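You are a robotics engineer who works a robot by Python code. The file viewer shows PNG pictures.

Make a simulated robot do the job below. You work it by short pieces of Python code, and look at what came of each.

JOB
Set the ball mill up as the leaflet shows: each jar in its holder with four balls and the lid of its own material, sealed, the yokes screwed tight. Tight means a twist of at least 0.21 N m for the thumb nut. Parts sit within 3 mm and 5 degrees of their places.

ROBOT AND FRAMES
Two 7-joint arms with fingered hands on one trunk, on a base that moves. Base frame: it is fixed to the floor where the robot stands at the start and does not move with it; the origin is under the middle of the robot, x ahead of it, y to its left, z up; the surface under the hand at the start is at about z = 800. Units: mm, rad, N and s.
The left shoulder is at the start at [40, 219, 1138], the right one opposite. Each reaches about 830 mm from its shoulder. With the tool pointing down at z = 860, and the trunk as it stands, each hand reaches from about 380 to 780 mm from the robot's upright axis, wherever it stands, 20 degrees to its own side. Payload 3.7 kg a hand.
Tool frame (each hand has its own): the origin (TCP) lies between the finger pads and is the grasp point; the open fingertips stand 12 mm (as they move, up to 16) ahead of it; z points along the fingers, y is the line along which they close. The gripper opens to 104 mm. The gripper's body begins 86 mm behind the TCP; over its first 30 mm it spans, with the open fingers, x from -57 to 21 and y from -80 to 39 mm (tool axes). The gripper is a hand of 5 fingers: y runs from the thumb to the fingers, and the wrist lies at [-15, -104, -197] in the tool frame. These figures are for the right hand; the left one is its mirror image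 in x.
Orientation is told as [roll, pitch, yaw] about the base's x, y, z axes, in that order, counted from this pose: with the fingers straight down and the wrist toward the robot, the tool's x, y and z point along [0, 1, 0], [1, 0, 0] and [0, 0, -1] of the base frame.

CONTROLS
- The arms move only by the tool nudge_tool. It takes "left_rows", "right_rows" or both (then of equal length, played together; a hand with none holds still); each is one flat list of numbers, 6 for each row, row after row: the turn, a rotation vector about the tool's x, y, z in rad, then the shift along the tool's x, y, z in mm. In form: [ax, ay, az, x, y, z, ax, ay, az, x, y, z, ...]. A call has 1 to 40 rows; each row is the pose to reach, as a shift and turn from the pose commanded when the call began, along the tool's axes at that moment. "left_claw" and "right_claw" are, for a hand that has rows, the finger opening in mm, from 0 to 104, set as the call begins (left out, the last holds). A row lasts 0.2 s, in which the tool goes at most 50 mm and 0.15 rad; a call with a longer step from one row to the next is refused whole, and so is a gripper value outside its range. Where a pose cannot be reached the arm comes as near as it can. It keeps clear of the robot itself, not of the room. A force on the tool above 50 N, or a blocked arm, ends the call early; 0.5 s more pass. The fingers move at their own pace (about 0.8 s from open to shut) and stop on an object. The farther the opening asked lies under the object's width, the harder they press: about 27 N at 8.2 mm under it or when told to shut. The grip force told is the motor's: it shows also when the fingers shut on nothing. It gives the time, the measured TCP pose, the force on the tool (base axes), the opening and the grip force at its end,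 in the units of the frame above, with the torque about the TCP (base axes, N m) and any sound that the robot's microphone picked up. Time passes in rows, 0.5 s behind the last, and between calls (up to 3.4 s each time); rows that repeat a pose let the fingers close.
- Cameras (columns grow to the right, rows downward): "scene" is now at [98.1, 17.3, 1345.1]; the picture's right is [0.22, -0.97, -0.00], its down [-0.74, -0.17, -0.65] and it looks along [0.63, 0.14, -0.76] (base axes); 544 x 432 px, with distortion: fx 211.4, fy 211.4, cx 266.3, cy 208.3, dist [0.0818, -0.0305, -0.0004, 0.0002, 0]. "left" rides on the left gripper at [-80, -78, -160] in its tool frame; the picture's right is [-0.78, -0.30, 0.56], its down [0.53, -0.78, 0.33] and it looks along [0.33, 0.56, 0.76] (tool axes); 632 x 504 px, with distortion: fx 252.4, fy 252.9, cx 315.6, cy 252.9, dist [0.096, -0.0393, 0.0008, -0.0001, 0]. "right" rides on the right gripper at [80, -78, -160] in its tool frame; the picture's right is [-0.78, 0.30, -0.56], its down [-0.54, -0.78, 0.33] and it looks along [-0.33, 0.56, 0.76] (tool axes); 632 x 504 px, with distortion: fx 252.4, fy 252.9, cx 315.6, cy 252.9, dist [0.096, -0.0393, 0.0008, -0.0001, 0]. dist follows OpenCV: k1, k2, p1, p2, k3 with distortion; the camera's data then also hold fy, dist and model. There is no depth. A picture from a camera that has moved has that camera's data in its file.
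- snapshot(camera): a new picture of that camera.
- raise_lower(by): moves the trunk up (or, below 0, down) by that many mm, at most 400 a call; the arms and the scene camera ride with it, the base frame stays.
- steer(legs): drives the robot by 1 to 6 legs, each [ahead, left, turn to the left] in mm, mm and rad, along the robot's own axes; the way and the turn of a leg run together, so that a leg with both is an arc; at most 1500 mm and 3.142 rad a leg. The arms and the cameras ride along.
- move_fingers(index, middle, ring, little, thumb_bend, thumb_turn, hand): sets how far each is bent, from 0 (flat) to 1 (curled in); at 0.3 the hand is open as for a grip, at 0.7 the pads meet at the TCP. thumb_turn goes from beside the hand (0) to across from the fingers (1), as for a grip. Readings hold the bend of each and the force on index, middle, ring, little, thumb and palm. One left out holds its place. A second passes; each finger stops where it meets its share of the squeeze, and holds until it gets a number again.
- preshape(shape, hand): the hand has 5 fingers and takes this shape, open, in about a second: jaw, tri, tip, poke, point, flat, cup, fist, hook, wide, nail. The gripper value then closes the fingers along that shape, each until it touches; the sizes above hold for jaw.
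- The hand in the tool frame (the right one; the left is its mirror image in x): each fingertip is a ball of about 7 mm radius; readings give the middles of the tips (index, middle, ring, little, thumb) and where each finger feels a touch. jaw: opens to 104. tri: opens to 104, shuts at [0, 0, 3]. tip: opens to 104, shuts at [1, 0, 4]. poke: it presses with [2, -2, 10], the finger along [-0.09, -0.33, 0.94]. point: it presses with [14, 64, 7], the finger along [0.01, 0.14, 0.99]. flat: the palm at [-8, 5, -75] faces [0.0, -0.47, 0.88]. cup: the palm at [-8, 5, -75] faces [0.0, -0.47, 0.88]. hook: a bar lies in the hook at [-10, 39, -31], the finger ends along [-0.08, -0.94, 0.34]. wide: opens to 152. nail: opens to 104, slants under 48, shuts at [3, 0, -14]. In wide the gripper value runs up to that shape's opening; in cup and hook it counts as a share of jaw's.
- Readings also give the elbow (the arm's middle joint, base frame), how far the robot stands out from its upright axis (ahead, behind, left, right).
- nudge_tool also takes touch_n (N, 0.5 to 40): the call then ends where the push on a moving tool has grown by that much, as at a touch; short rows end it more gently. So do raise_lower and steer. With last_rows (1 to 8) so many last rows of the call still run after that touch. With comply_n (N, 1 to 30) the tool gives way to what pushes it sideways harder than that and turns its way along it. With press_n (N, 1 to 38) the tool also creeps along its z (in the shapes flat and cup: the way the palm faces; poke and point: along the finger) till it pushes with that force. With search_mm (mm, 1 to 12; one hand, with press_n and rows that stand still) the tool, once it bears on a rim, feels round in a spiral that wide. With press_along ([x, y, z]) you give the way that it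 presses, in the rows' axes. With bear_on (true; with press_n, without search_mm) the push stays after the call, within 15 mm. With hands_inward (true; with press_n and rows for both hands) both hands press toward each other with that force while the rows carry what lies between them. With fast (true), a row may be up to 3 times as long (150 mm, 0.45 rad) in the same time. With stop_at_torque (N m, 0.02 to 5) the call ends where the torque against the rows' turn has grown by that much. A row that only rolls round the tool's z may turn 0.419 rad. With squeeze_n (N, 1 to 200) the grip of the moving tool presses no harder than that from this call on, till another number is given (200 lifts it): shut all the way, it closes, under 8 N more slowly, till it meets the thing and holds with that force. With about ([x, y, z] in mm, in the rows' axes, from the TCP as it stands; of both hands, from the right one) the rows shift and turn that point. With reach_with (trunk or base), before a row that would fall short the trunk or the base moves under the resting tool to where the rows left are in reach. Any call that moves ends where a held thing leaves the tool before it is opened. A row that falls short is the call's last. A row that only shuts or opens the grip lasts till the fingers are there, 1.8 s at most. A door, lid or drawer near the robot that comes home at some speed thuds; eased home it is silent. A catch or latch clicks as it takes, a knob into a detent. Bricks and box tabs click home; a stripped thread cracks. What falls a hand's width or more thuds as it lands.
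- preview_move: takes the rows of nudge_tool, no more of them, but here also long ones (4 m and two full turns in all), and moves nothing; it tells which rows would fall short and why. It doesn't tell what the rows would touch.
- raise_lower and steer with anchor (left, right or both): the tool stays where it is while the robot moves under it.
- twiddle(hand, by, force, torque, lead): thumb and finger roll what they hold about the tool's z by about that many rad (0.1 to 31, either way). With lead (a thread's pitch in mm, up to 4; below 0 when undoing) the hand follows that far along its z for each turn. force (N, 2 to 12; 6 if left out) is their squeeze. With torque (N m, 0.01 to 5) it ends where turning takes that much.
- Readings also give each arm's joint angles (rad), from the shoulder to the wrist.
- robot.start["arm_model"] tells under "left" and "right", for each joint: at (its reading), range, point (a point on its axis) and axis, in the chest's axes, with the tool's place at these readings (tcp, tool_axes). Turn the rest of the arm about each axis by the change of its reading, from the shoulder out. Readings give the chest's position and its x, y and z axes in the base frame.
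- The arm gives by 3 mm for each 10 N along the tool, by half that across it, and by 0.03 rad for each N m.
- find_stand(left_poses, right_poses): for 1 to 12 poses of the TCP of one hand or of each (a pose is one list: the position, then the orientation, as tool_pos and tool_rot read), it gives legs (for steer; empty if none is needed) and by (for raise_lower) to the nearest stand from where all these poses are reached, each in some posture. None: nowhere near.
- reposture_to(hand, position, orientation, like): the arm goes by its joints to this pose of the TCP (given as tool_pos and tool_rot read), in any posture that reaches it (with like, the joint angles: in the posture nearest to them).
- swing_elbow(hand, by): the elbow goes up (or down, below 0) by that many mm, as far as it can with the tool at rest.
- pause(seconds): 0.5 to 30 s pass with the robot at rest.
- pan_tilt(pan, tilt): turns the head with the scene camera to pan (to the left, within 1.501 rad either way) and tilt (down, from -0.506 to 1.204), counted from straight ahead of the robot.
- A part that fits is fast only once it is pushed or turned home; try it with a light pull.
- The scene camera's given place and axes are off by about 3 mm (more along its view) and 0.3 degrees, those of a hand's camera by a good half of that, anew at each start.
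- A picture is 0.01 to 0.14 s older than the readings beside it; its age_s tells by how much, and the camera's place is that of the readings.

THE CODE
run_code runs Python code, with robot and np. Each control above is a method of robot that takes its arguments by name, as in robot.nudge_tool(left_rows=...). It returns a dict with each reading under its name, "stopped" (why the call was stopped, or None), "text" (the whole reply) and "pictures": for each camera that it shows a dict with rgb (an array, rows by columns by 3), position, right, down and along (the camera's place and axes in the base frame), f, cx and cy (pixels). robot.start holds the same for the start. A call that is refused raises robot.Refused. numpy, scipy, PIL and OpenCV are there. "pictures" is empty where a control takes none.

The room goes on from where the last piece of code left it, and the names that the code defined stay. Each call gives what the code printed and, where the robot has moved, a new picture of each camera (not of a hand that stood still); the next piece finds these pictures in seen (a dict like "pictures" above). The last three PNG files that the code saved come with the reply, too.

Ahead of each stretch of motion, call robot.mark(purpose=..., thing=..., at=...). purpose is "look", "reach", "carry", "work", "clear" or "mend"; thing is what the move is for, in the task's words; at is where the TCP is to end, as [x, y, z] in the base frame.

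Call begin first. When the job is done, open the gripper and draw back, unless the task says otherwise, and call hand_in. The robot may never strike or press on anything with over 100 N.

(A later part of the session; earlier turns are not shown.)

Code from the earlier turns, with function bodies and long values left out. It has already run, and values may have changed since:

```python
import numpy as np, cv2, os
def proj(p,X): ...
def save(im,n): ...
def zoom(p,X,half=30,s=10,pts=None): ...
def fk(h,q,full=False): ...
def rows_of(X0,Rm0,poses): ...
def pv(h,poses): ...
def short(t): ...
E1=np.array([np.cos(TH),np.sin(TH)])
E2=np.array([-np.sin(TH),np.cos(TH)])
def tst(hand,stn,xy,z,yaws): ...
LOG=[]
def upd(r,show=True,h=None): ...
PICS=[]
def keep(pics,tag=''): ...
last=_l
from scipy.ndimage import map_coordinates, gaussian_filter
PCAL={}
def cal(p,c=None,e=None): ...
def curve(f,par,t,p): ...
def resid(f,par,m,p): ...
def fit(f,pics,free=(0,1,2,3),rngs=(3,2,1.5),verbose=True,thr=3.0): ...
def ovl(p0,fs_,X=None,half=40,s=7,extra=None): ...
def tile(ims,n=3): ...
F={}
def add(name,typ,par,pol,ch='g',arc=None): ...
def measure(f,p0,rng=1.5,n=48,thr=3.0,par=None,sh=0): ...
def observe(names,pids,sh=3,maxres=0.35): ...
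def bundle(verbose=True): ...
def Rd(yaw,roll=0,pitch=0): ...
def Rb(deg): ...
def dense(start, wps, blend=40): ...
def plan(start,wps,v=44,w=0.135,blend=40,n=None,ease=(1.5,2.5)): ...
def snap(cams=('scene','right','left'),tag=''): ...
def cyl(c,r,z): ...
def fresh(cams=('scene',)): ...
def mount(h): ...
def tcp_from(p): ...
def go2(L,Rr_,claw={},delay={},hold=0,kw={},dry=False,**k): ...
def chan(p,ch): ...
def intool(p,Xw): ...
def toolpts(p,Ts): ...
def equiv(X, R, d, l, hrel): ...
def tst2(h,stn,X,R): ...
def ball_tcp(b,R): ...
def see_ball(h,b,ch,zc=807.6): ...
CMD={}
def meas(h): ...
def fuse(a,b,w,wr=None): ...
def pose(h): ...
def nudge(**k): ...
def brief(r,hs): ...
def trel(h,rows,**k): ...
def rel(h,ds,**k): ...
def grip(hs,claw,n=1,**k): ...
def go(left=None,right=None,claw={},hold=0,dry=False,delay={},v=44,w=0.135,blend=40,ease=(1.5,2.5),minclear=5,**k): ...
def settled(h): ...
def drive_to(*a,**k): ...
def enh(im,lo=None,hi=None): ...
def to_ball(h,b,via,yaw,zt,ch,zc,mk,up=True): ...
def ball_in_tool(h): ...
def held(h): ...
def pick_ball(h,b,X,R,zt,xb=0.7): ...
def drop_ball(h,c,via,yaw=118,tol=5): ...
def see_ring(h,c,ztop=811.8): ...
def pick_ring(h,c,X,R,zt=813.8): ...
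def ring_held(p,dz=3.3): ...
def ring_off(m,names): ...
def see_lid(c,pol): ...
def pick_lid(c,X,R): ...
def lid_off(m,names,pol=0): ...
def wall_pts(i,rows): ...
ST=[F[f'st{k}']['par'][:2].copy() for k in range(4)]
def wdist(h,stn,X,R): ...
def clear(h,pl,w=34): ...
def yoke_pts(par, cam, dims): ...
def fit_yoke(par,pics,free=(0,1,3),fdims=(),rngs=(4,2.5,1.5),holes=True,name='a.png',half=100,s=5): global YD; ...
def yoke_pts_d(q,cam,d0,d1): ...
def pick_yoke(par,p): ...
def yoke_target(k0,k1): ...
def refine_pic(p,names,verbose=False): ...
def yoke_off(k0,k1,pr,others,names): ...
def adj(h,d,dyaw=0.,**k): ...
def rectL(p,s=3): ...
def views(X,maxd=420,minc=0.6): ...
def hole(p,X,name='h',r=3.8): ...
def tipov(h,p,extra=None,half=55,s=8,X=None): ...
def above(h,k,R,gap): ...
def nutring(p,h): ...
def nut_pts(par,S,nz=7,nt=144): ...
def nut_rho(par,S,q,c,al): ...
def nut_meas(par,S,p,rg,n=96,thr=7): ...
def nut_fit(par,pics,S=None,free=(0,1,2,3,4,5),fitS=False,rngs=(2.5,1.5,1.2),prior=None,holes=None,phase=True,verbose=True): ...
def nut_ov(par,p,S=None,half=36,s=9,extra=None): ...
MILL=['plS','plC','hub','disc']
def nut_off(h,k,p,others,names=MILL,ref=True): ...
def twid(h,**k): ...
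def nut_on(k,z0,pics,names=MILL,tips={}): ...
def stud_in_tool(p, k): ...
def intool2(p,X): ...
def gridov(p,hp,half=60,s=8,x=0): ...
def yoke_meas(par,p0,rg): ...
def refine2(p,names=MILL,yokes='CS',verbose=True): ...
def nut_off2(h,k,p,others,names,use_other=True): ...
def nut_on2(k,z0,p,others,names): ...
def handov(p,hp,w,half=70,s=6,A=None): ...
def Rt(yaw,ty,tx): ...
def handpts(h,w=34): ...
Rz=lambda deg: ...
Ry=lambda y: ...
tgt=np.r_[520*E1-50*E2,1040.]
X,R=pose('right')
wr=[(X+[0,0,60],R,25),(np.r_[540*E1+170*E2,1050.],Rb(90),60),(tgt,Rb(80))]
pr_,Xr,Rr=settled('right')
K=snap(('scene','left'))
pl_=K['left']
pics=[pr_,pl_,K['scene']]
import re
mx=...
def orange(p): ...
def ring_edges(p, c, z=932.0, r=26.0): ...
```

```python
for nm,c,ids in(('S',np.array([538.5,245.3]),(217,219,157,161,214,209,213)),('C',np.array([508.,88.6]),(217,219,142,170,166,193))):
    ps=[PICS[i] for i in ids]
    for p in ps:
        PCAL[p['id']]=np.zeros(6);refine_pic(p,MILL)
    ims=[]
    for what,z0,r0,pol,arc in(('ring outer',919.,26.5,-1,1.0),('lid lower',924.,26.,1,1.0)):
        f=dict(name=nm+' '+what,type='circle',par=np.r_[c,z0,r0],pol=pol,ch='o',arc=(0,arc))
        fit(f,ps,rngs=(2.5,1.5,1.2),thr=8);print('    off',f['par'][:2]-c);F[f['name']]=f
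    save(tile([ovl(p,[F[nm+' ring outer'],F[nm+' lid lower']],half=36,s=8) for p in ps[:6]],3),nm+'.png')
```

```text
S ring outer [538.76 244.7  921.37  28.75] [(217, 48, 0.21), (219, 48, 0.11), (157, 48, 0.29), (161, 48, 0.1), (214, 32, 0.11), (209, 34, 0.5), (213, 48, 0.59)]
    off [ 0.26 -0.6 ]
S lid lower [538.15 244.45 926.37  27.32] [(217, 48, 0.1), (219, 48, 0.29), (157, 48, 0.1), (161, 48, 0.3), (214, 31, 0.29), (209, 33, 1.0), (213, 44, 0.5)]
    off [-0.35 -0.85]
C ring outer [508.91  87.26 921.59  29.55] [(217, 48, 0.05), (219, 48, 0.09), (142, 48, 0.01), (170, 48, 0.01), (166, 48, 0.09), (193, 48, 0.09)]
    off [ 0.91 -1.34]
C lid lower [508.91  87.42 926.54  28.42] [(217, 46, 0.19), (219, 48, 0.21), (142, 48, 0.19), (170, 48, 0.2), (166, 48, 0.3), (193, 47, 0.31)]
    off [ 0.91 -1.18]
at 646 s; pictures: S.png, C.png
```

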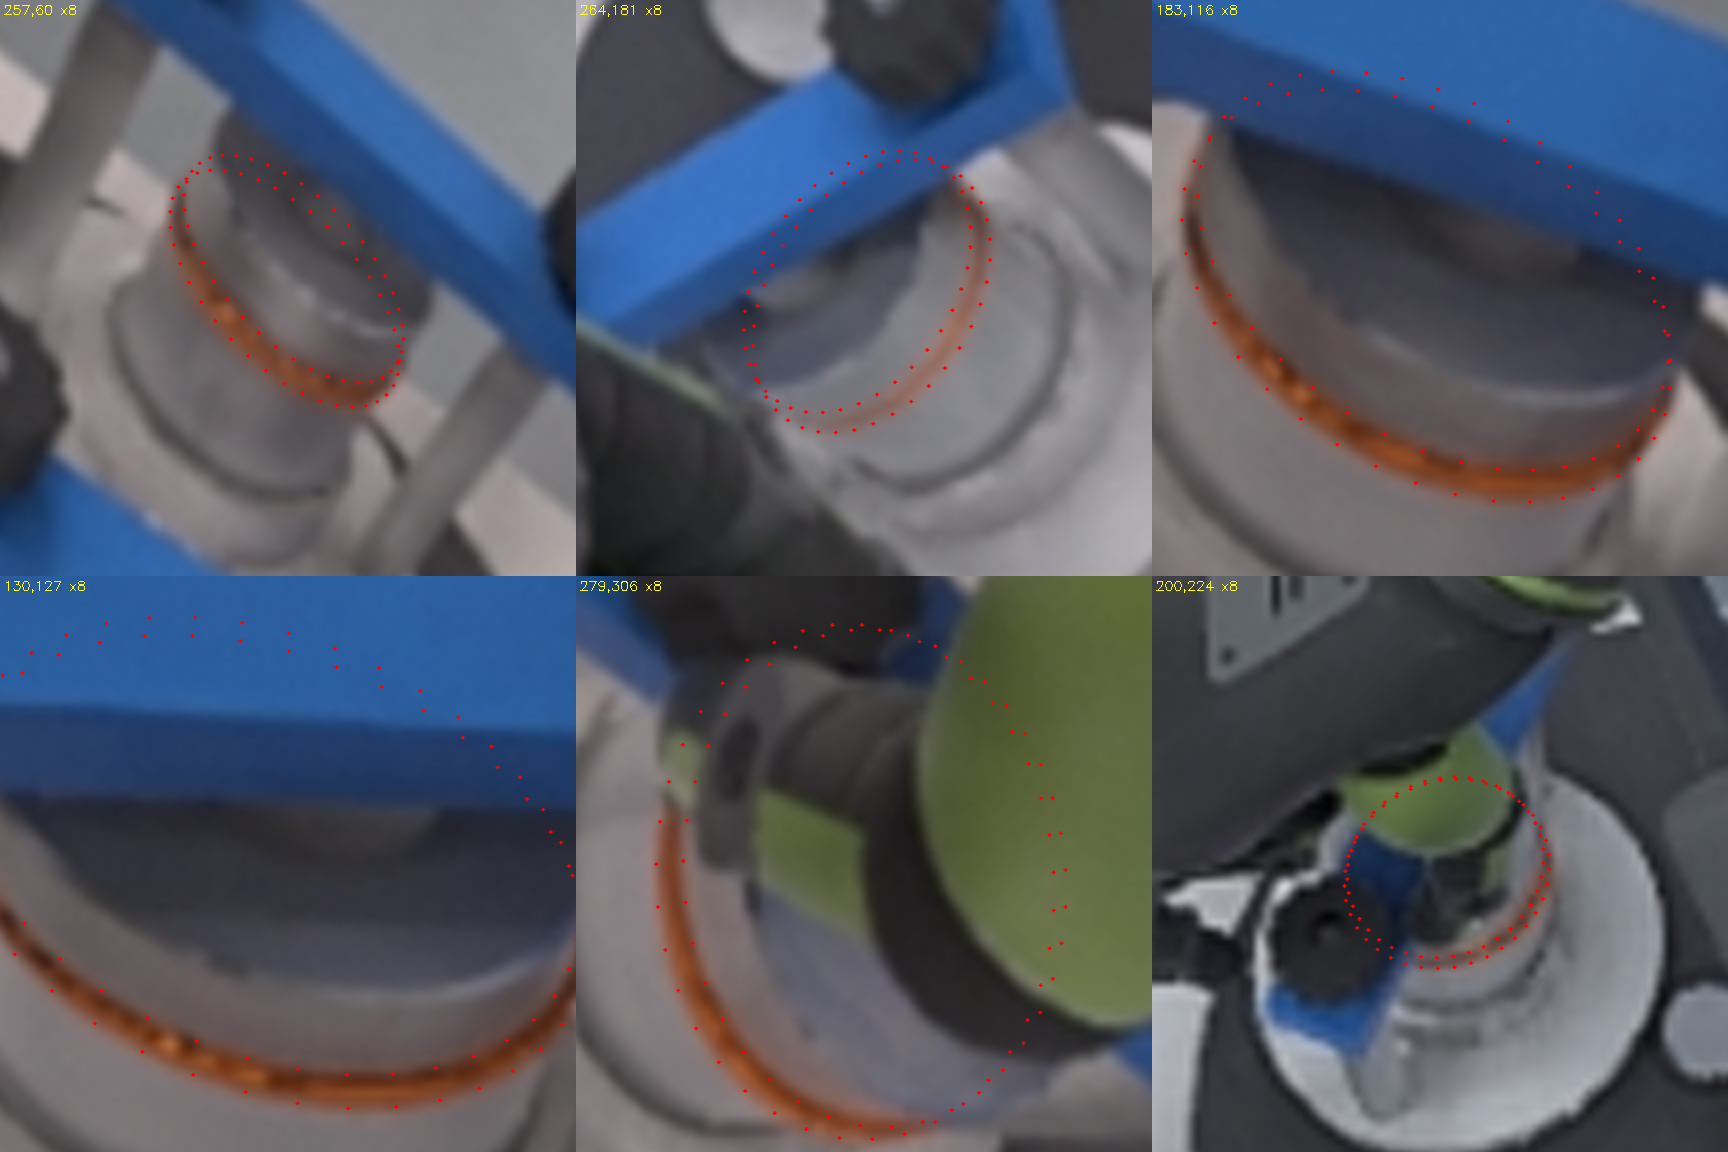

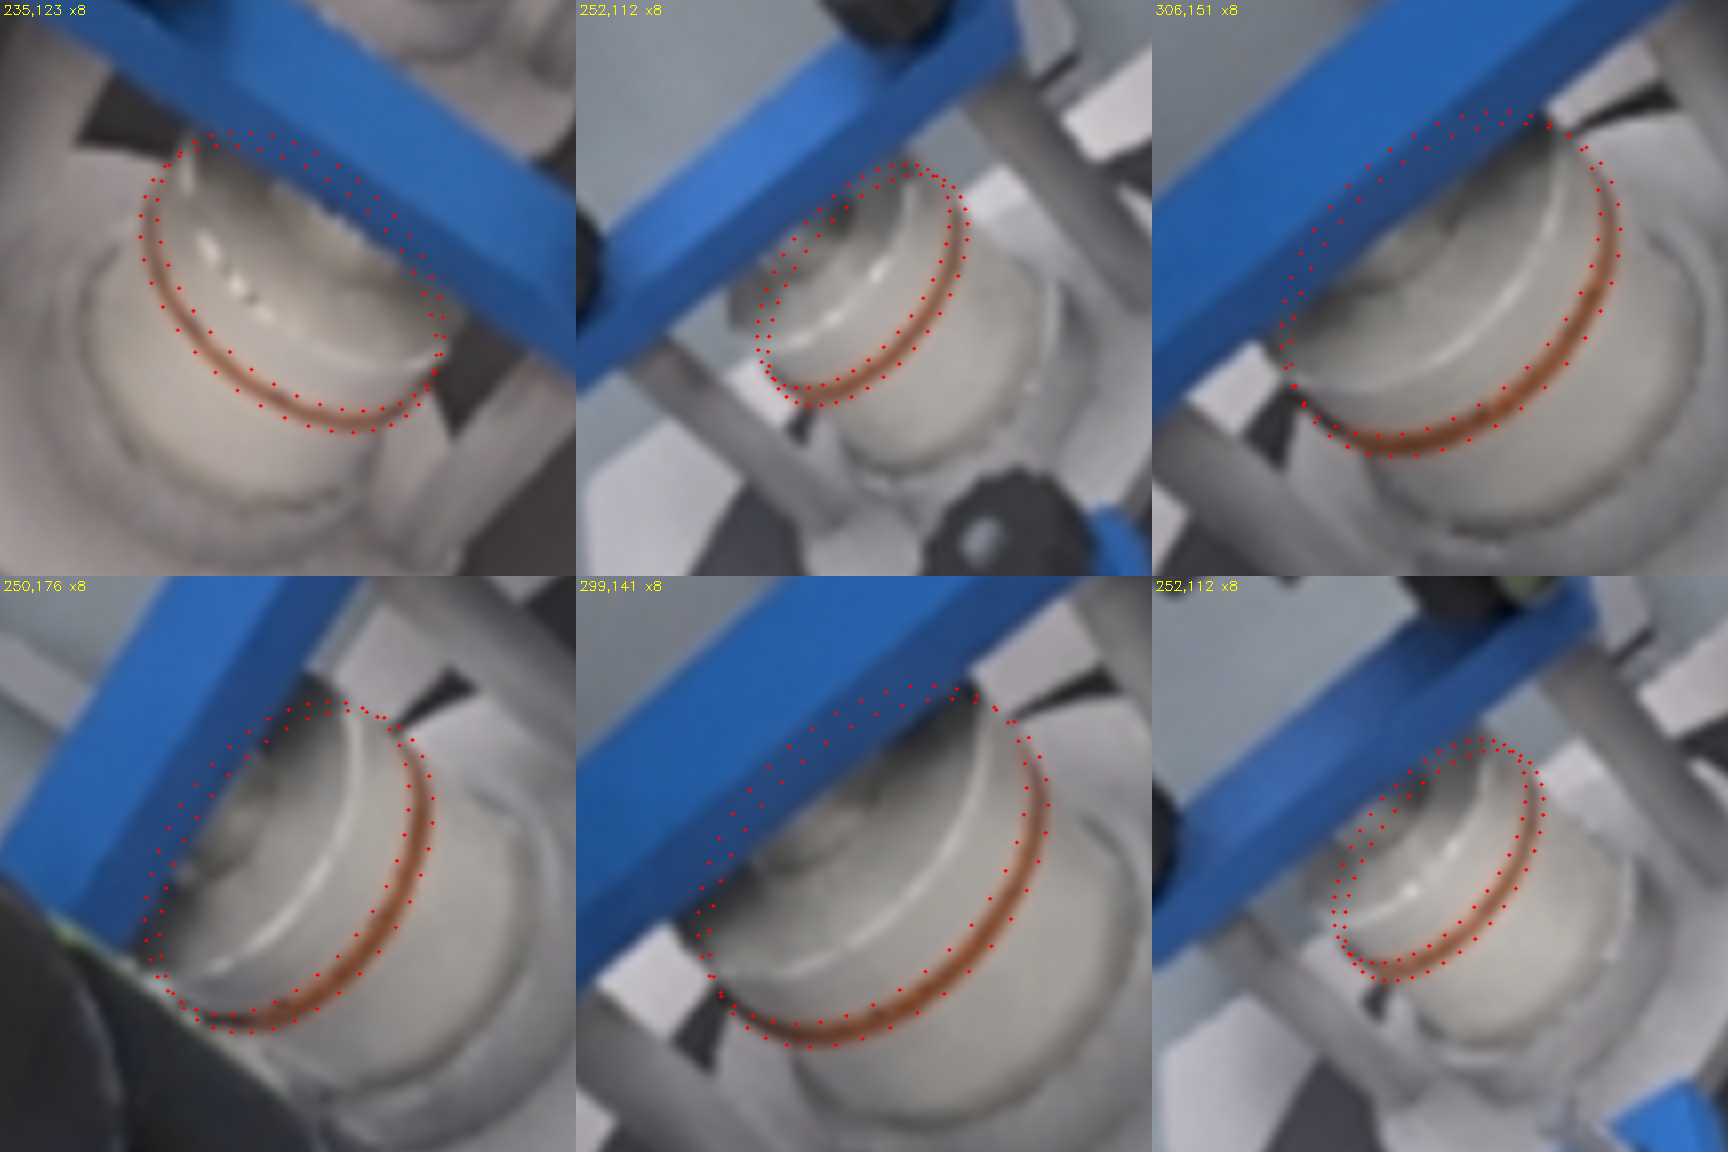

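Request:
hand_in()

```text
Handed in.
```

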